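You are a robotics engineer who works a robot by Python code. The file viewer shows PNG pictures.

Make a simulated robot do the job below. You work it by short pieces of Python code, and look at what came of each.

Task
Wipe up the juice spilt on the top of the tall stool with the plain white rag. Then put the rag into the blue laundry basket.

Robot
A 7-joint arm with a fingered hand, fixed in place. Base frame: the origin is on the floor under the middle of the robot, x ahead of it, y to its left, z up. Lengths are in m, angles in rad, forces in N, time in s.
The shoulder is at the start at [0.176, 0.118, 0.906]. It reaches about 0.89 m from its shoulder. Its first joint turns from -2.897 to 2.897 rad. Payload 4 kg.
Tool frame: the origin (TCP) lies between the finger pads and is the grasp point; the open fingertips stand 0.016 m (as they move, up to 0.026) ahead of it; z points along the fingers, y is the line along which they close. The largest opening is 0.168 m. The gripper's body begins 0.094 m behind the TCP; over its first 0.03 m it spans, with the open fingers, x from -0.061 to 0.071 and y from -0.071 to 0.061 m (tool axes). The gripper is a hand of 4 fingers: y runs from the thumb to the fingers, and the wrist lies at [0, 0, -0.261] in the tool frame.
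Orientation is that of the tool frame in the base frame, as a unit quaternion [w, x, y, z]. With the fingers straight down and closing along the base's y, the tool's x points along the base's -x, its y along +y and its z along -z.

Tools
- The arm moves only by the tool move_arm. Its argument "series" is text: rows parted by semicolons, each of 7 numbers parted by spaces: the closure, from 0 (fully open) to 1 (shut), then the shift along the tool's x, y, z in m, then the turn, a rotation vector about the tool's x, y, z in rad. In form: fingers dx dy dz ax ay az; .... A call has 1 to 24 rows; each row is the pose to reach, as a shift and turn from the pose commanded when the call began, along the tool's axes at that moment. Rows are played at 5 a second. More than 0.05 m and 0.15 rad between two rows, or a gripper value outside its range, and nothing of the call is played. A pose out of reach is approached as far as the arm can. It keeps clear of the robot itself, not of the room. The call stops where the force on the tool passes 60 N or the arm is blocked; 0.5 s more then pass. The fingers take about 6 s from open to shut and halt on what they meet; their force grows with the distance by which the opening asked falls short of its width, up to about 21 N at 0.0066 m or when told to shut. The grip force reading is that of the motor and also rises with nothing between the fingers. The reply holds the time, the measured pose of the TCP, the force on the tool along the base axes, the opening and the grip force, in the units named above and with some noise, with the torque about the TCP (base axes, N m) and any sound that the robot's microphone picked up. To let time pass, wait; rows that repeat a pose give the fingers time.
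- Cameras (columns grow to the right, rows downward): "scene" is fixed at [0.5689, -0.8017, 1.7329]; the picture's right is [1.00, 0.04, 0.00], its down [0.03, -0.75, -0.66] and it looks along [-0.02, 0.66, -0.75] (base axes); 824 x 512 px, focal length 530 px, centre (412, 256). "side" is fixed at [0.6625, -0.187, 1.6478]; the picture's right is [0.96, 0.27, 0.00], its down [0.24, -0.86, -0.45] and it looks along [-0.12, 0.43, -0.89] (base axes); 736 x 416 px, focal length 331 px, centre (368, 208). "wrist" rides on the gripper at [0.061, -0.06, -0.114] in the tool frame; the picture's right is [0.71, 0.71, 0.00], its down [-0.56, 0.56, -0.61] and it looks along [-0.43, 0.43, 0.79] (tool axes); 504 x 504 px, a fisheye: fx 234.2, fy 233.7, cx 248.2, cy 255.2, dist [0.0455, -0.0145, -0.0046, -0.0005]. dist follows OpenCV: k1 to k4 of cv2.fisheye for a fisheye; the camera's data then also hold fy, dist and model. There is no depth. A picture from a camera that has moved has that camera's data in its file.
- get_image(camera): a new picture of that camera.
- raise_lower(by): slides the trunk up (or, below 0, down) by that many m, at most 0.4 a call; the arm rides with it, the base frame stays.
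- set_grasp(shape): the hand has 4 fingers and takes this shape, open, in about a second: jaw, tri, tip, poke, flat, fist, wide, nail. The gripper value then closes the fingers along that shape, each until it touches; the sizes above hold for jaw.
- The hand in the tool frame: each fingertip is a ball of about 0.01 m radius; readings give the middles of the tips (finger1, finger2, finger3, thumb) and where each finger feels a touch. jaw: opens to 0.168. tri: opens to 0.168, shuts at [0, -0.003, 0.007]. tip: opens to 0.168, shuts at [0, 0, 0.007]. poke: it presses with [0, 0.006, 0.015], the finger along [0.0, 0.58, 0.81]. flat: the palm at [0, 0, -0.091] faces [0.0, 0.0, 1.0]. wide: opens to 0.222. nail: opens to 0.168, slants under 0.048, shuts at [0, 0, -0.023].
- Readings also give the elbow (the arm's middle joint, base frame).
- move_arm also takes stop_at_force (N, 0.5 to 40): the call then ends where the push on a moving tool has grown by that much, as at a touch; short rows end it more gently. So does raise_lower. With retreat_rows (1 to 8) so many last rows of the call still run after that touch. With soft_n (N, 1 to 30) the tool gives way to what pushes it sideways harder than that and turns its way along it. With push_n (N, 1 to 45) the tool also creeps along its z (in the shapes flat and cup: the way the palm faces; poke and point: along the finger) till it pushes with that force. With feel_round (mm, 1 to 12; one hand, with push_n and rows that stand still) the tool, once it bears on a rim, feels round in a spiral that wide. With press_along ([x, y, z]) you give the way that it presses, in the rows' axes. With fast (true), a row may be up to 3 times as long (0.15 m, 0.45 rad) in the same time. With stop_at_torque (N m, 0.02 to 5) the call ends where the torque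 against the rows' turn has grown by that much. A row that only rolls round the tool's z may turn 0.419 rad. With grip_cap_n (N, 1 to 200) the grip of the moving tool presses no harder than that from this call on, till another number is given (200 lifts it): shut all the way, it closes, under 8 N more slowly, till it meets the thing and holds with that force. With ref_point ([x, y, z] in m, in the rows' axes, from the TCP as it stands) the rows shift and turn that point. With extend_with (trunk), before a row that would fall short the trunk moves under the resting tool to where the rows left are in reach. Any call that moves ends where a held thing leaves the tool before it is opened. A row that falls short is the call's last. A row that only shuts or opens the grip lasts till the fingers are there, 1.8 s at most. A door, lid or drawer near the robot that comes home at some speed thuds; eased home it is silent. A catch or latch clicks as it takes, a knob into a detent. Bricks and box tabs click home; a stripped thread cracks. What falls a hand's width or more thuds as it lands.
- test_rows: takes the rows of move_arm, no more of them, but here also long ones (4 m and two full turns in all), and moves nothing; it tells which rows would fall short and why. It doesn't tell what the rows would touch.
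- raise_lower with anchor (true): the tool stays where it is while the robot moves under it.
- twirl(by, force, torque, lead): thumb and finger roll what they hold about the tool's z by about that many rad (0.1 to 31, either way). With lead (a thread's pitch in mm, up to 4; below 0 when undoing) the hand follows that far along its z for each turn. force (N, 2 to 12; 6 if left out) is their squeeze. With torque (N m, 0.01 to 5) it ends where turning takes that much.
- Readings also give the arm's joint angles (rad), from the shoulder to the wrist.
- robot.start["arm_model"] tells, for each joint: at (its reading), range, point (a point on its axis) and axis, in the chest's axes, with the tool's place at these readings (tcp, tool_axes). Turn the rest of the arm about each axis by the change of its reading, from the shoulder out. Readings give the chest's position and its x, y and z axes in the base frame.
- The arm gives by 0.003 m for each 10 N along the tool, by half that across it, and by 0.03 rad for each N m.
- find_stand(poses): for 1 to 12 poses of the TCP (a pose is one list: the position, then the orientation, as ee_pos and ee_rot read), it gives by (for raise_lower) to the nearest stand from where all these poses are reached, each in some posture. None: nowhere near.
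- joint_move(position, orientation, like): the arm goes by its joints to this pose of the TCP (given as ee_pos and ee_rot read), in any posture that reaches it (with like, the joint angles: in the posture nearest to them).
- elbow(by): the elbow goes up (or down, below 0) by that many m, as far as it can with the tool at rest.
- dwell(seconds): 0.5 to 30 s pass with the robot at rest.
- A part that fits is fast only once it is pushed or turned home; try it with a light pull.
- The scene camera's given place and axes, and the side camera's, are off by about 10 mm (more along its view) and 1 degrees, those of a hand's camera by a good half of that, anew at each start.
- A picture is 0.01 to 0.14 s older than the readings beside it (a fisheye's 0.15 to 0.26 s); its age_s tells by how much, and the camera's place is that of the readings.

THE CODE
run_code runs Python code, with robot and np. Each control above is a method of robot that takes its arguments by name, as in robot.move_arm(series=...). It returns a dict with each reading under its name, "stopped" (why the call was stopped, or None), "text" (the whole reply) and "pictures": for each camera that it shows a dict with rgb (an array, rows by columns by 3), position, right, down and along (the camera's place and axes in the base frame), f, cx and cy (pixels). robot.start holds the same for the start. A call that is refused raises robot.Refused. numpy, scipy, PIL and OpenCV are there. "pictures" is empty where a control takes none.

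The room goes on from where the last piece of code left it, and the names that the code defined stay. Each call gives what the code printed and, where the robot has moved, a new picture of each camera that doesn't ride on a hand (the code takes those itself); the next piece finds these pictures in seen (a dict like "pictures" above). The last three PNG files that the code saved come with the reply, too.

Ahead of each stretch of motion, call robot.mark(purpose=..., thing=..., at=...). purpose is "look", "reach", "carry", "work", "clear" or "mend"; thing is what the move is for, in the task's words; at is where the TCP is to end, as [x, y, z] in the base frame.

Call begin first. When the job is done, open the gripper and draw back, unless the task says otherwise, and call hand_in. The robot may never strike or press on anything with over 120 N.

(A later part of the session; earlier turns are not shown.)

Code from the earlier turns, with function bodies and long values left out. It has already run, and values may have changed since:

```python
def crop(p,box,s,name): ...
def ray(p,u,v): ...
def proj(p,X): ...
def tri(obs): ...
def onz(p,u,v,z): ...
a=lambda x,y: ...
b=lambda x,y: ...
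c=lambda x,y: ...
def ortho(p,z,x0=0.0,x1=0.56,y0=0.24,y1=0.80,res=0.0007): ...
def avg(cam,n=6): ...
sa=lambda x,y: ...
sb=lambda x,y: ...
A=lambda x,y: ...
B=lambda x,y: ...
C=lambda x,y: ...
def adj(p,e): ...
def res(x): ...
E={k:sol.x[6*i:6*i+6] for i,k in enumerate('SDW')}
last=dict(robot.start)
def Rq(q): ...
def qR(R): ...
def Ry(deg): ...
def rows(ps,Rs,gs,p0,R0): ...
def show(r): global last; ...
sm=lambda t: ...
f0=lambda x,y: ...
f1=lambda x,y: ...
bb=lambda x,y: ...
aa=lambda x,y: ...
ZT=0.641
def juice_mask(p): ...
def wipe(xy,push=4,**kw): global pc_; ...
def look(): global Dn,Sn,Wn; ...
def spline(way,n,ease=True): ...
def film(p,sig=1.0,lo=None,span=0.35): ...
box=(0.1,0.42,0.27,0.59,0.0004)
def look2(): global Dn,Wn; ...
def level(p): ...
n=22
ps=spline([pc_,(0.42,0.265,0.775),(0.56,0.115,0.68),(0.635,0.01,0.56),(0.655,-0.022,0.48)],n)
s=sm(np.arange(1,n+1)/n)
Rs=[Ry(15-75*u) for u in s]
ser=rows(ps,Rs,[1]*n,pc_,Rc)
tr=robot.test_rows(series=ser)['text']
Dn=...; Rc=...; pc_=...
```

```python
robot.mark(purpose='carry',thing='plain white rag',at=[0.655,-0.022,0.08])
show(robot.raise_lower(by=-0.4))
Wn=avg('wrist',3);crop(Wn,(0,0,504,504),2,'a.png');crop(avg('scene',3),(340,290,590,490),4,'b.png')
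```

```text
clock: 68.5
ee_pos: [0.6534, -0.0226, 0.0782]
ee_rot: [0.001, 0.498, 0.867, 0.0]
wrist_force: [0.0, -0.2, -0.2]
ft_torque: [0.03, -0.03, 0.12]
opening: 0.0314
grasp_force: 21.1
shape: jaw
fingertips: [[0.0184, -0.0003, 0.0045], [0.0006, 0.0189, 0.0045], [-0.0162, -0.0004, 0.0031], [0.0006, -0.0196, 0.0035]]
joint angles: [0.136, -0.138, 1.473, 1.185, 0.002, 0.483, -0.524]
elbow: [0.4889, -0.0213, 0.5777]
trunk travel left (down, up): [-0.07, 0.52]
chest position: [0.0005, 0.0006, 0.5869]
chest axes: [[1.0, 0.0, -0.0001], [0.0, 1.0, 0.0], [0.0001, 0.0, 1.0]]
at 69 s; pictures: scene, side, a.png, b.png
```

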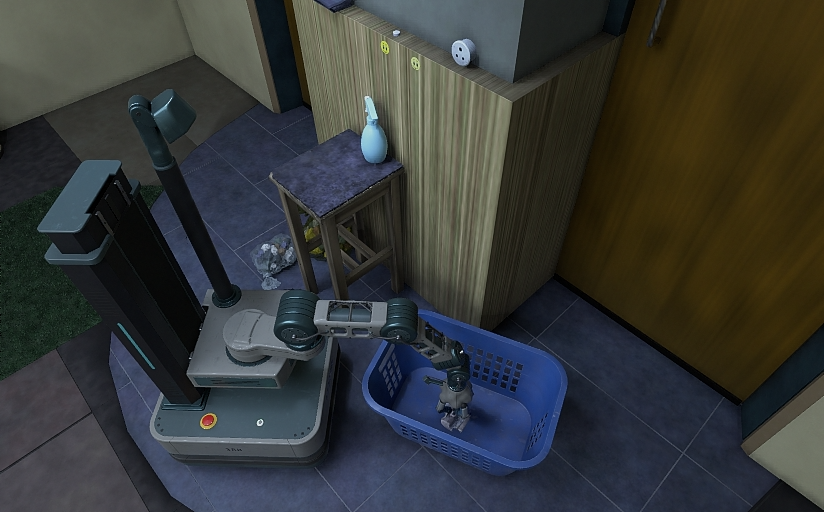

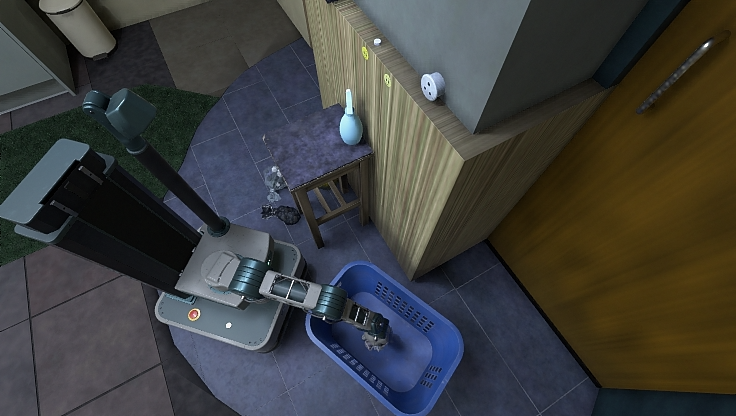

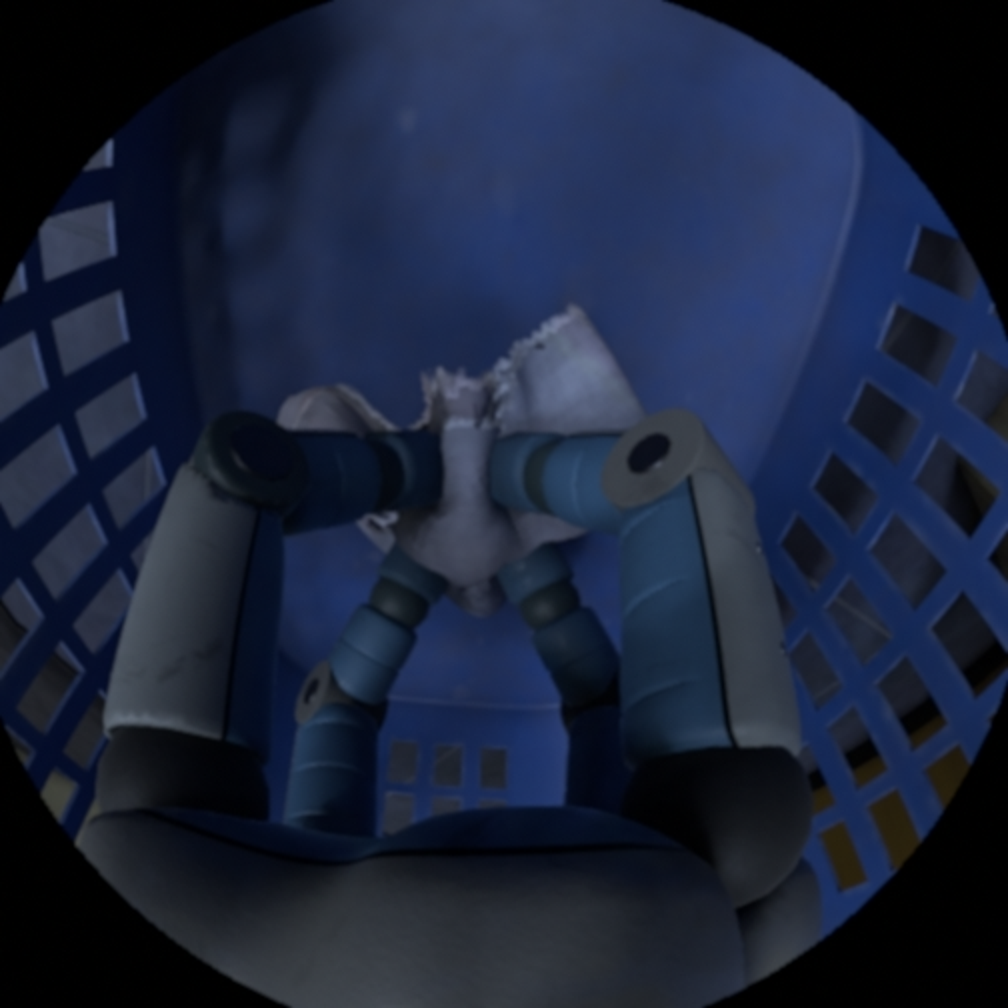

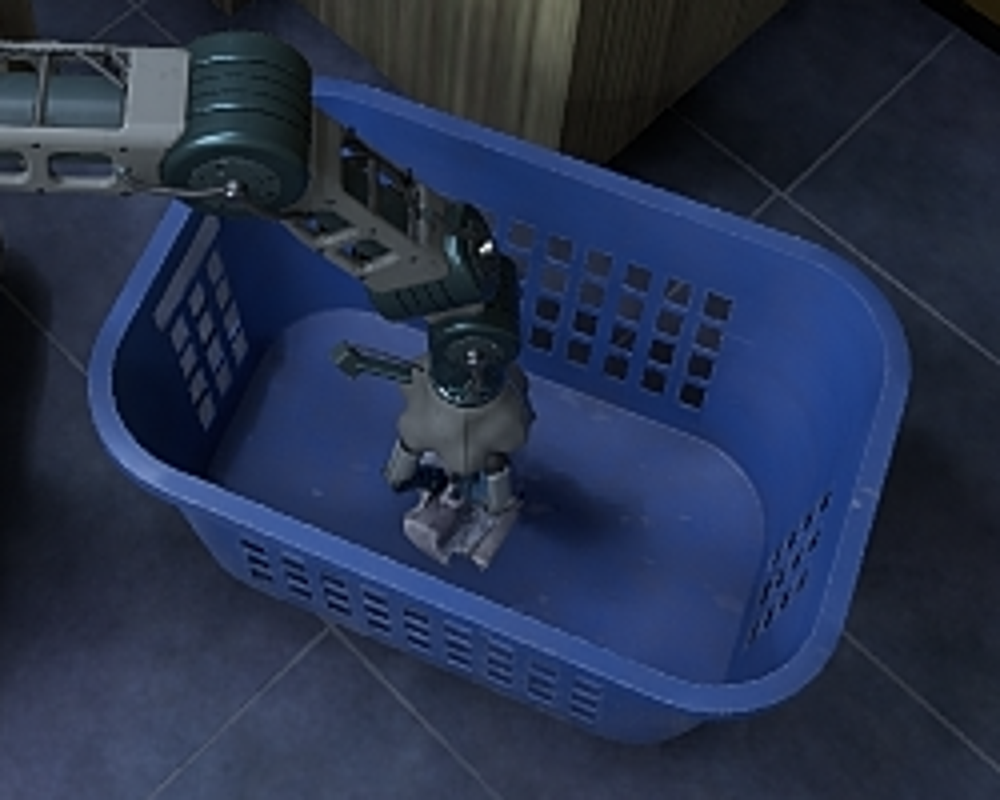

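```python
pc_=np.array([0.655,-0.022,0.08])
n=16;s=sm(np.arange(1,n+1)/n)
up=rows([pc_+np.array([-0.04*u*u,0,0.37*u]) for u in s],[Rc]*n,np.maximum(0,0.4-0.033*np.arange(1,n+1)),pc_,Rc)
tr=robot.test_rows(series=up)['text'];print(tr)
robot.mark(purpose='clear',thing='plain white rag',at=[0.615,-0.022,0.45])
show(robot.move_arm(series='0.6 0 0 0 0 0 0; 0.4 0 0 0 0 0 0'))
crop(avg('wrist',2),(0,0,504,504),2,'a.png')
if 'every row' in tr and last['opening']>0.08:
    show(robot.move_arm(series=up))
    crop(avg('wrist',2),(0,0,504,504),2,'b.png');crop(avg('scene',3),(340,290,590,490),4,'c.png')
```

```text
every row is in reach
fingertips at the last pose, as now bent (base frame): [[0.606, -0.007, 0.445], [0.631, -0.013, 0.445], [0.623, -0.037, 0.446], [0.598, -0.032, 0.446]]
clock: 70.5
ee_pos: [0.6535, -0.0226, 0.078]
ee_rot: [0.001, 0.501, 0.865, 0.0]
wrist_force: [-0.6, 0.4, 0.7]
mean force: [-0.05, 0.04, -0.1]
ft_torque: [-0.01, -0.01, 0.04]
opening: 0.1003
grasp_force: 0.0
shape: jaw
fingertips: [[0.059, -0.0004, 0.0068], [-0.0002, 0.0595, 0.0071], [-0.0591, 0.0001, 0.0069], [-0.0001, -0.059, 0.0067]]
joint angles: [0.136, -0.138, 1.475, 1.183, 0.002, 0.483, -0.52]
elbow: [0.4903, -0.024, 0.5736]
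joints allow a turn about the tool's z of: [3.665, -2.618]
trunk travel left (down, up): [-0.07, 0.52]
chest position: [0.0004, 0.0006, 0.587]
chest axes: [[1.0, 0.0, -0.0001], [0.0, 1.0, 0.0], [0.0001, 0.0, 1.0]]
clock: 74.2
ee_pos: [0.6156, -0.0226, 0.45]
ee_rot: [0.001, 0.501, 0.865, 0.0]
wrist_force: [-0.1, -0.5, 0.1]
ft_torque: [0.01, 0.0, 0.0]
opening: 0.1679
grasp_force: 0.0
shape: jaw
fingertips: [[0.0928, -0.0007, 0.0069], [0.0005, 0.0928, 0.0066], [-0.0935, 0.0003, 0.0076], [-0.0007, -0.0925, 0.0076]]
joint angles: [0.169, -0.187, 0.353, 1.737, 0.002, 1.052, -0.508]
elbow: [0.3475, -0.0262, 0.8224]
joints allow a turn about the tool's z of: [3.665, -2.618]
trunk travel left (down, up): [-0.07, 0.52]
chest position: [0.0004, 0.0006, 0.587]
chest axes: [[1.0, 0.0, 0.0], [0.0, 1.0, 0.0], [0.0, 0.0, 1.0]]
at 74 s; pictures: scene, side, a.png, b.png, c.png
```

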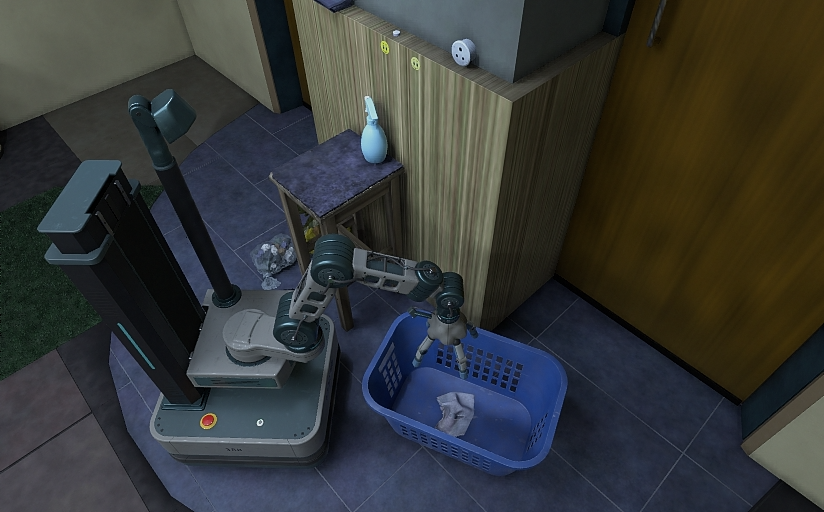

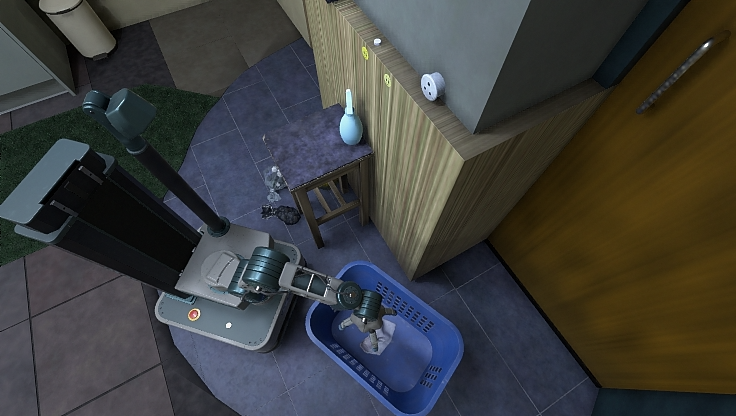

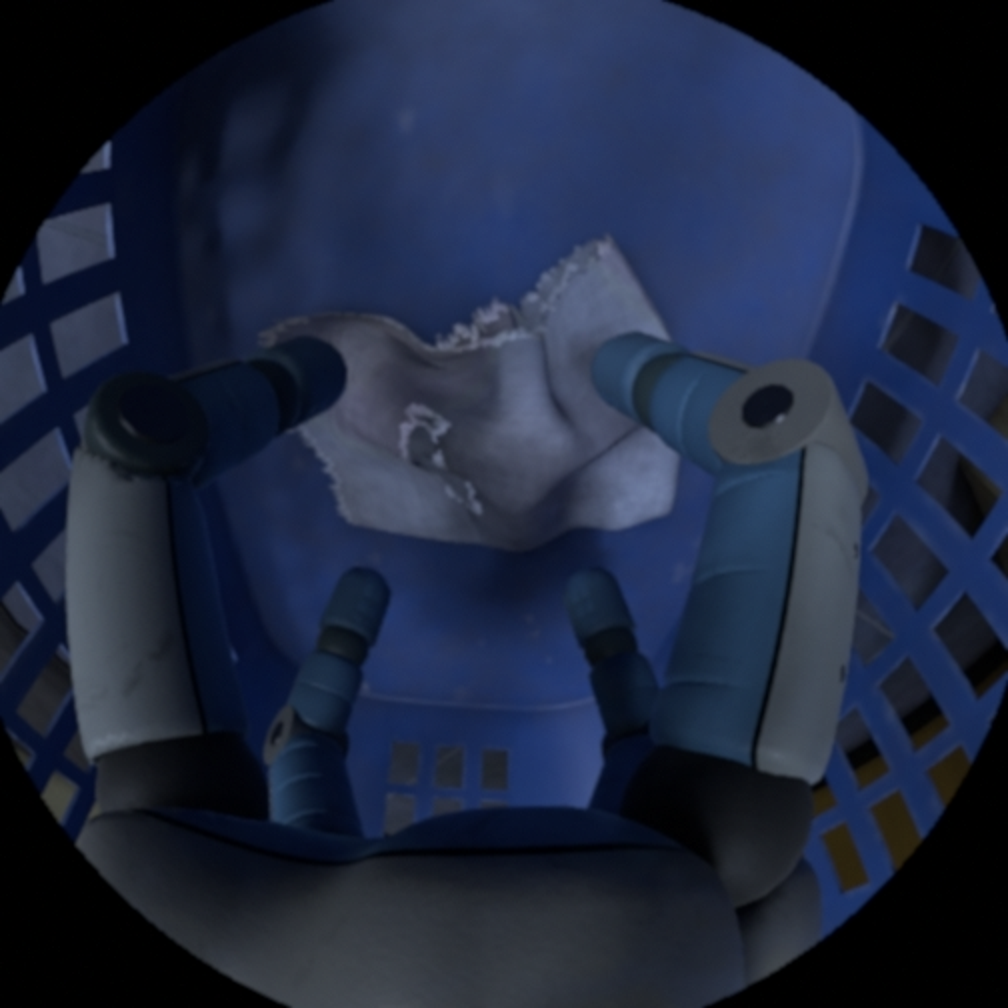

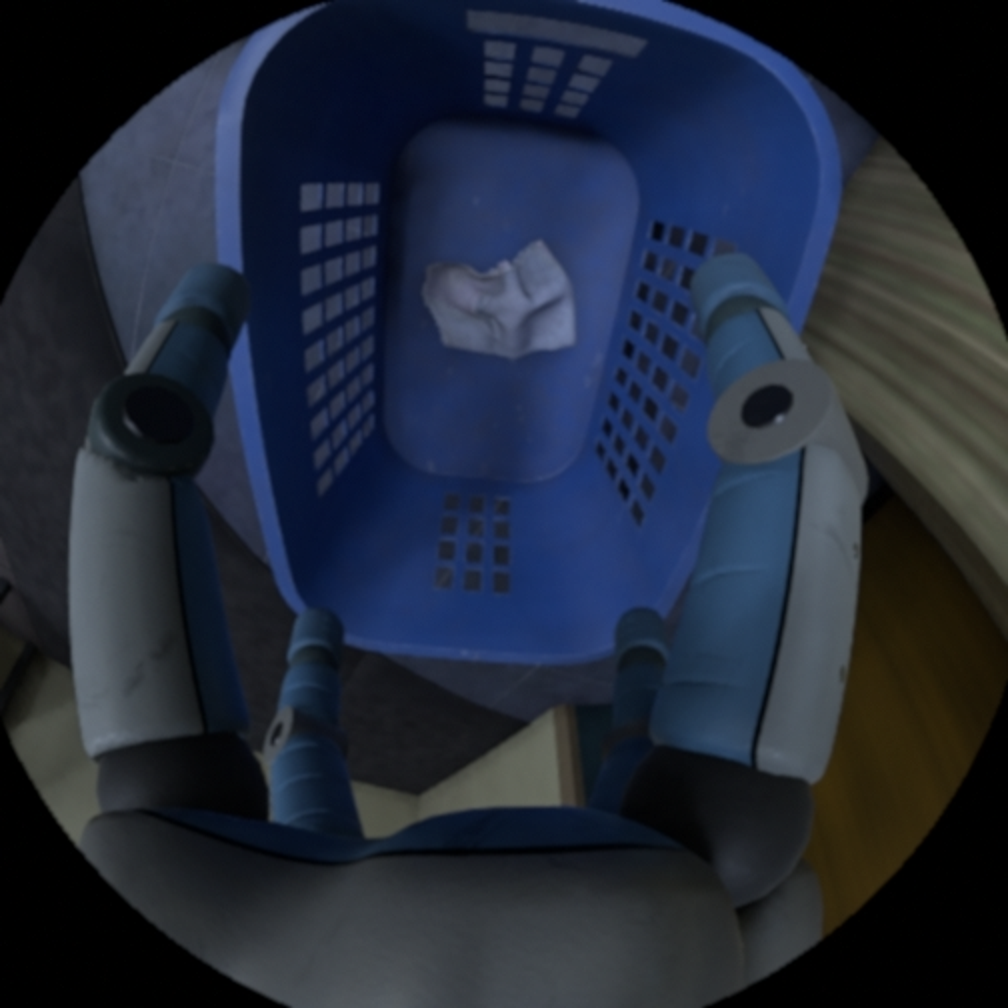

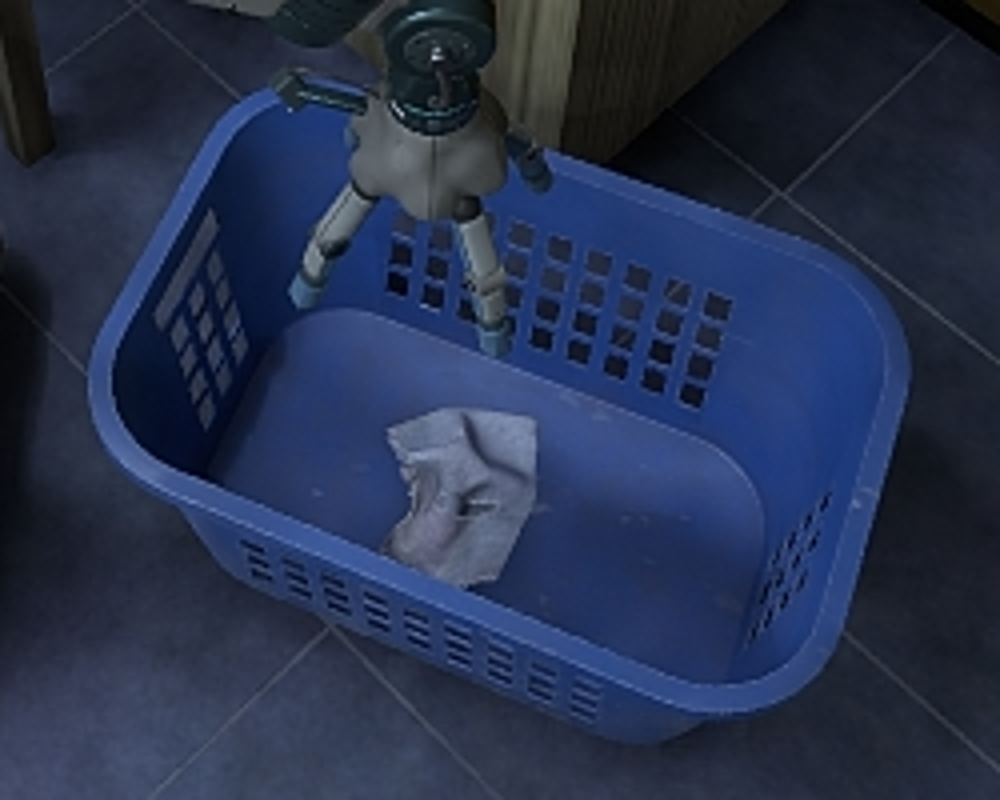

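Request:
hand_in()

```text
Handed in.
```

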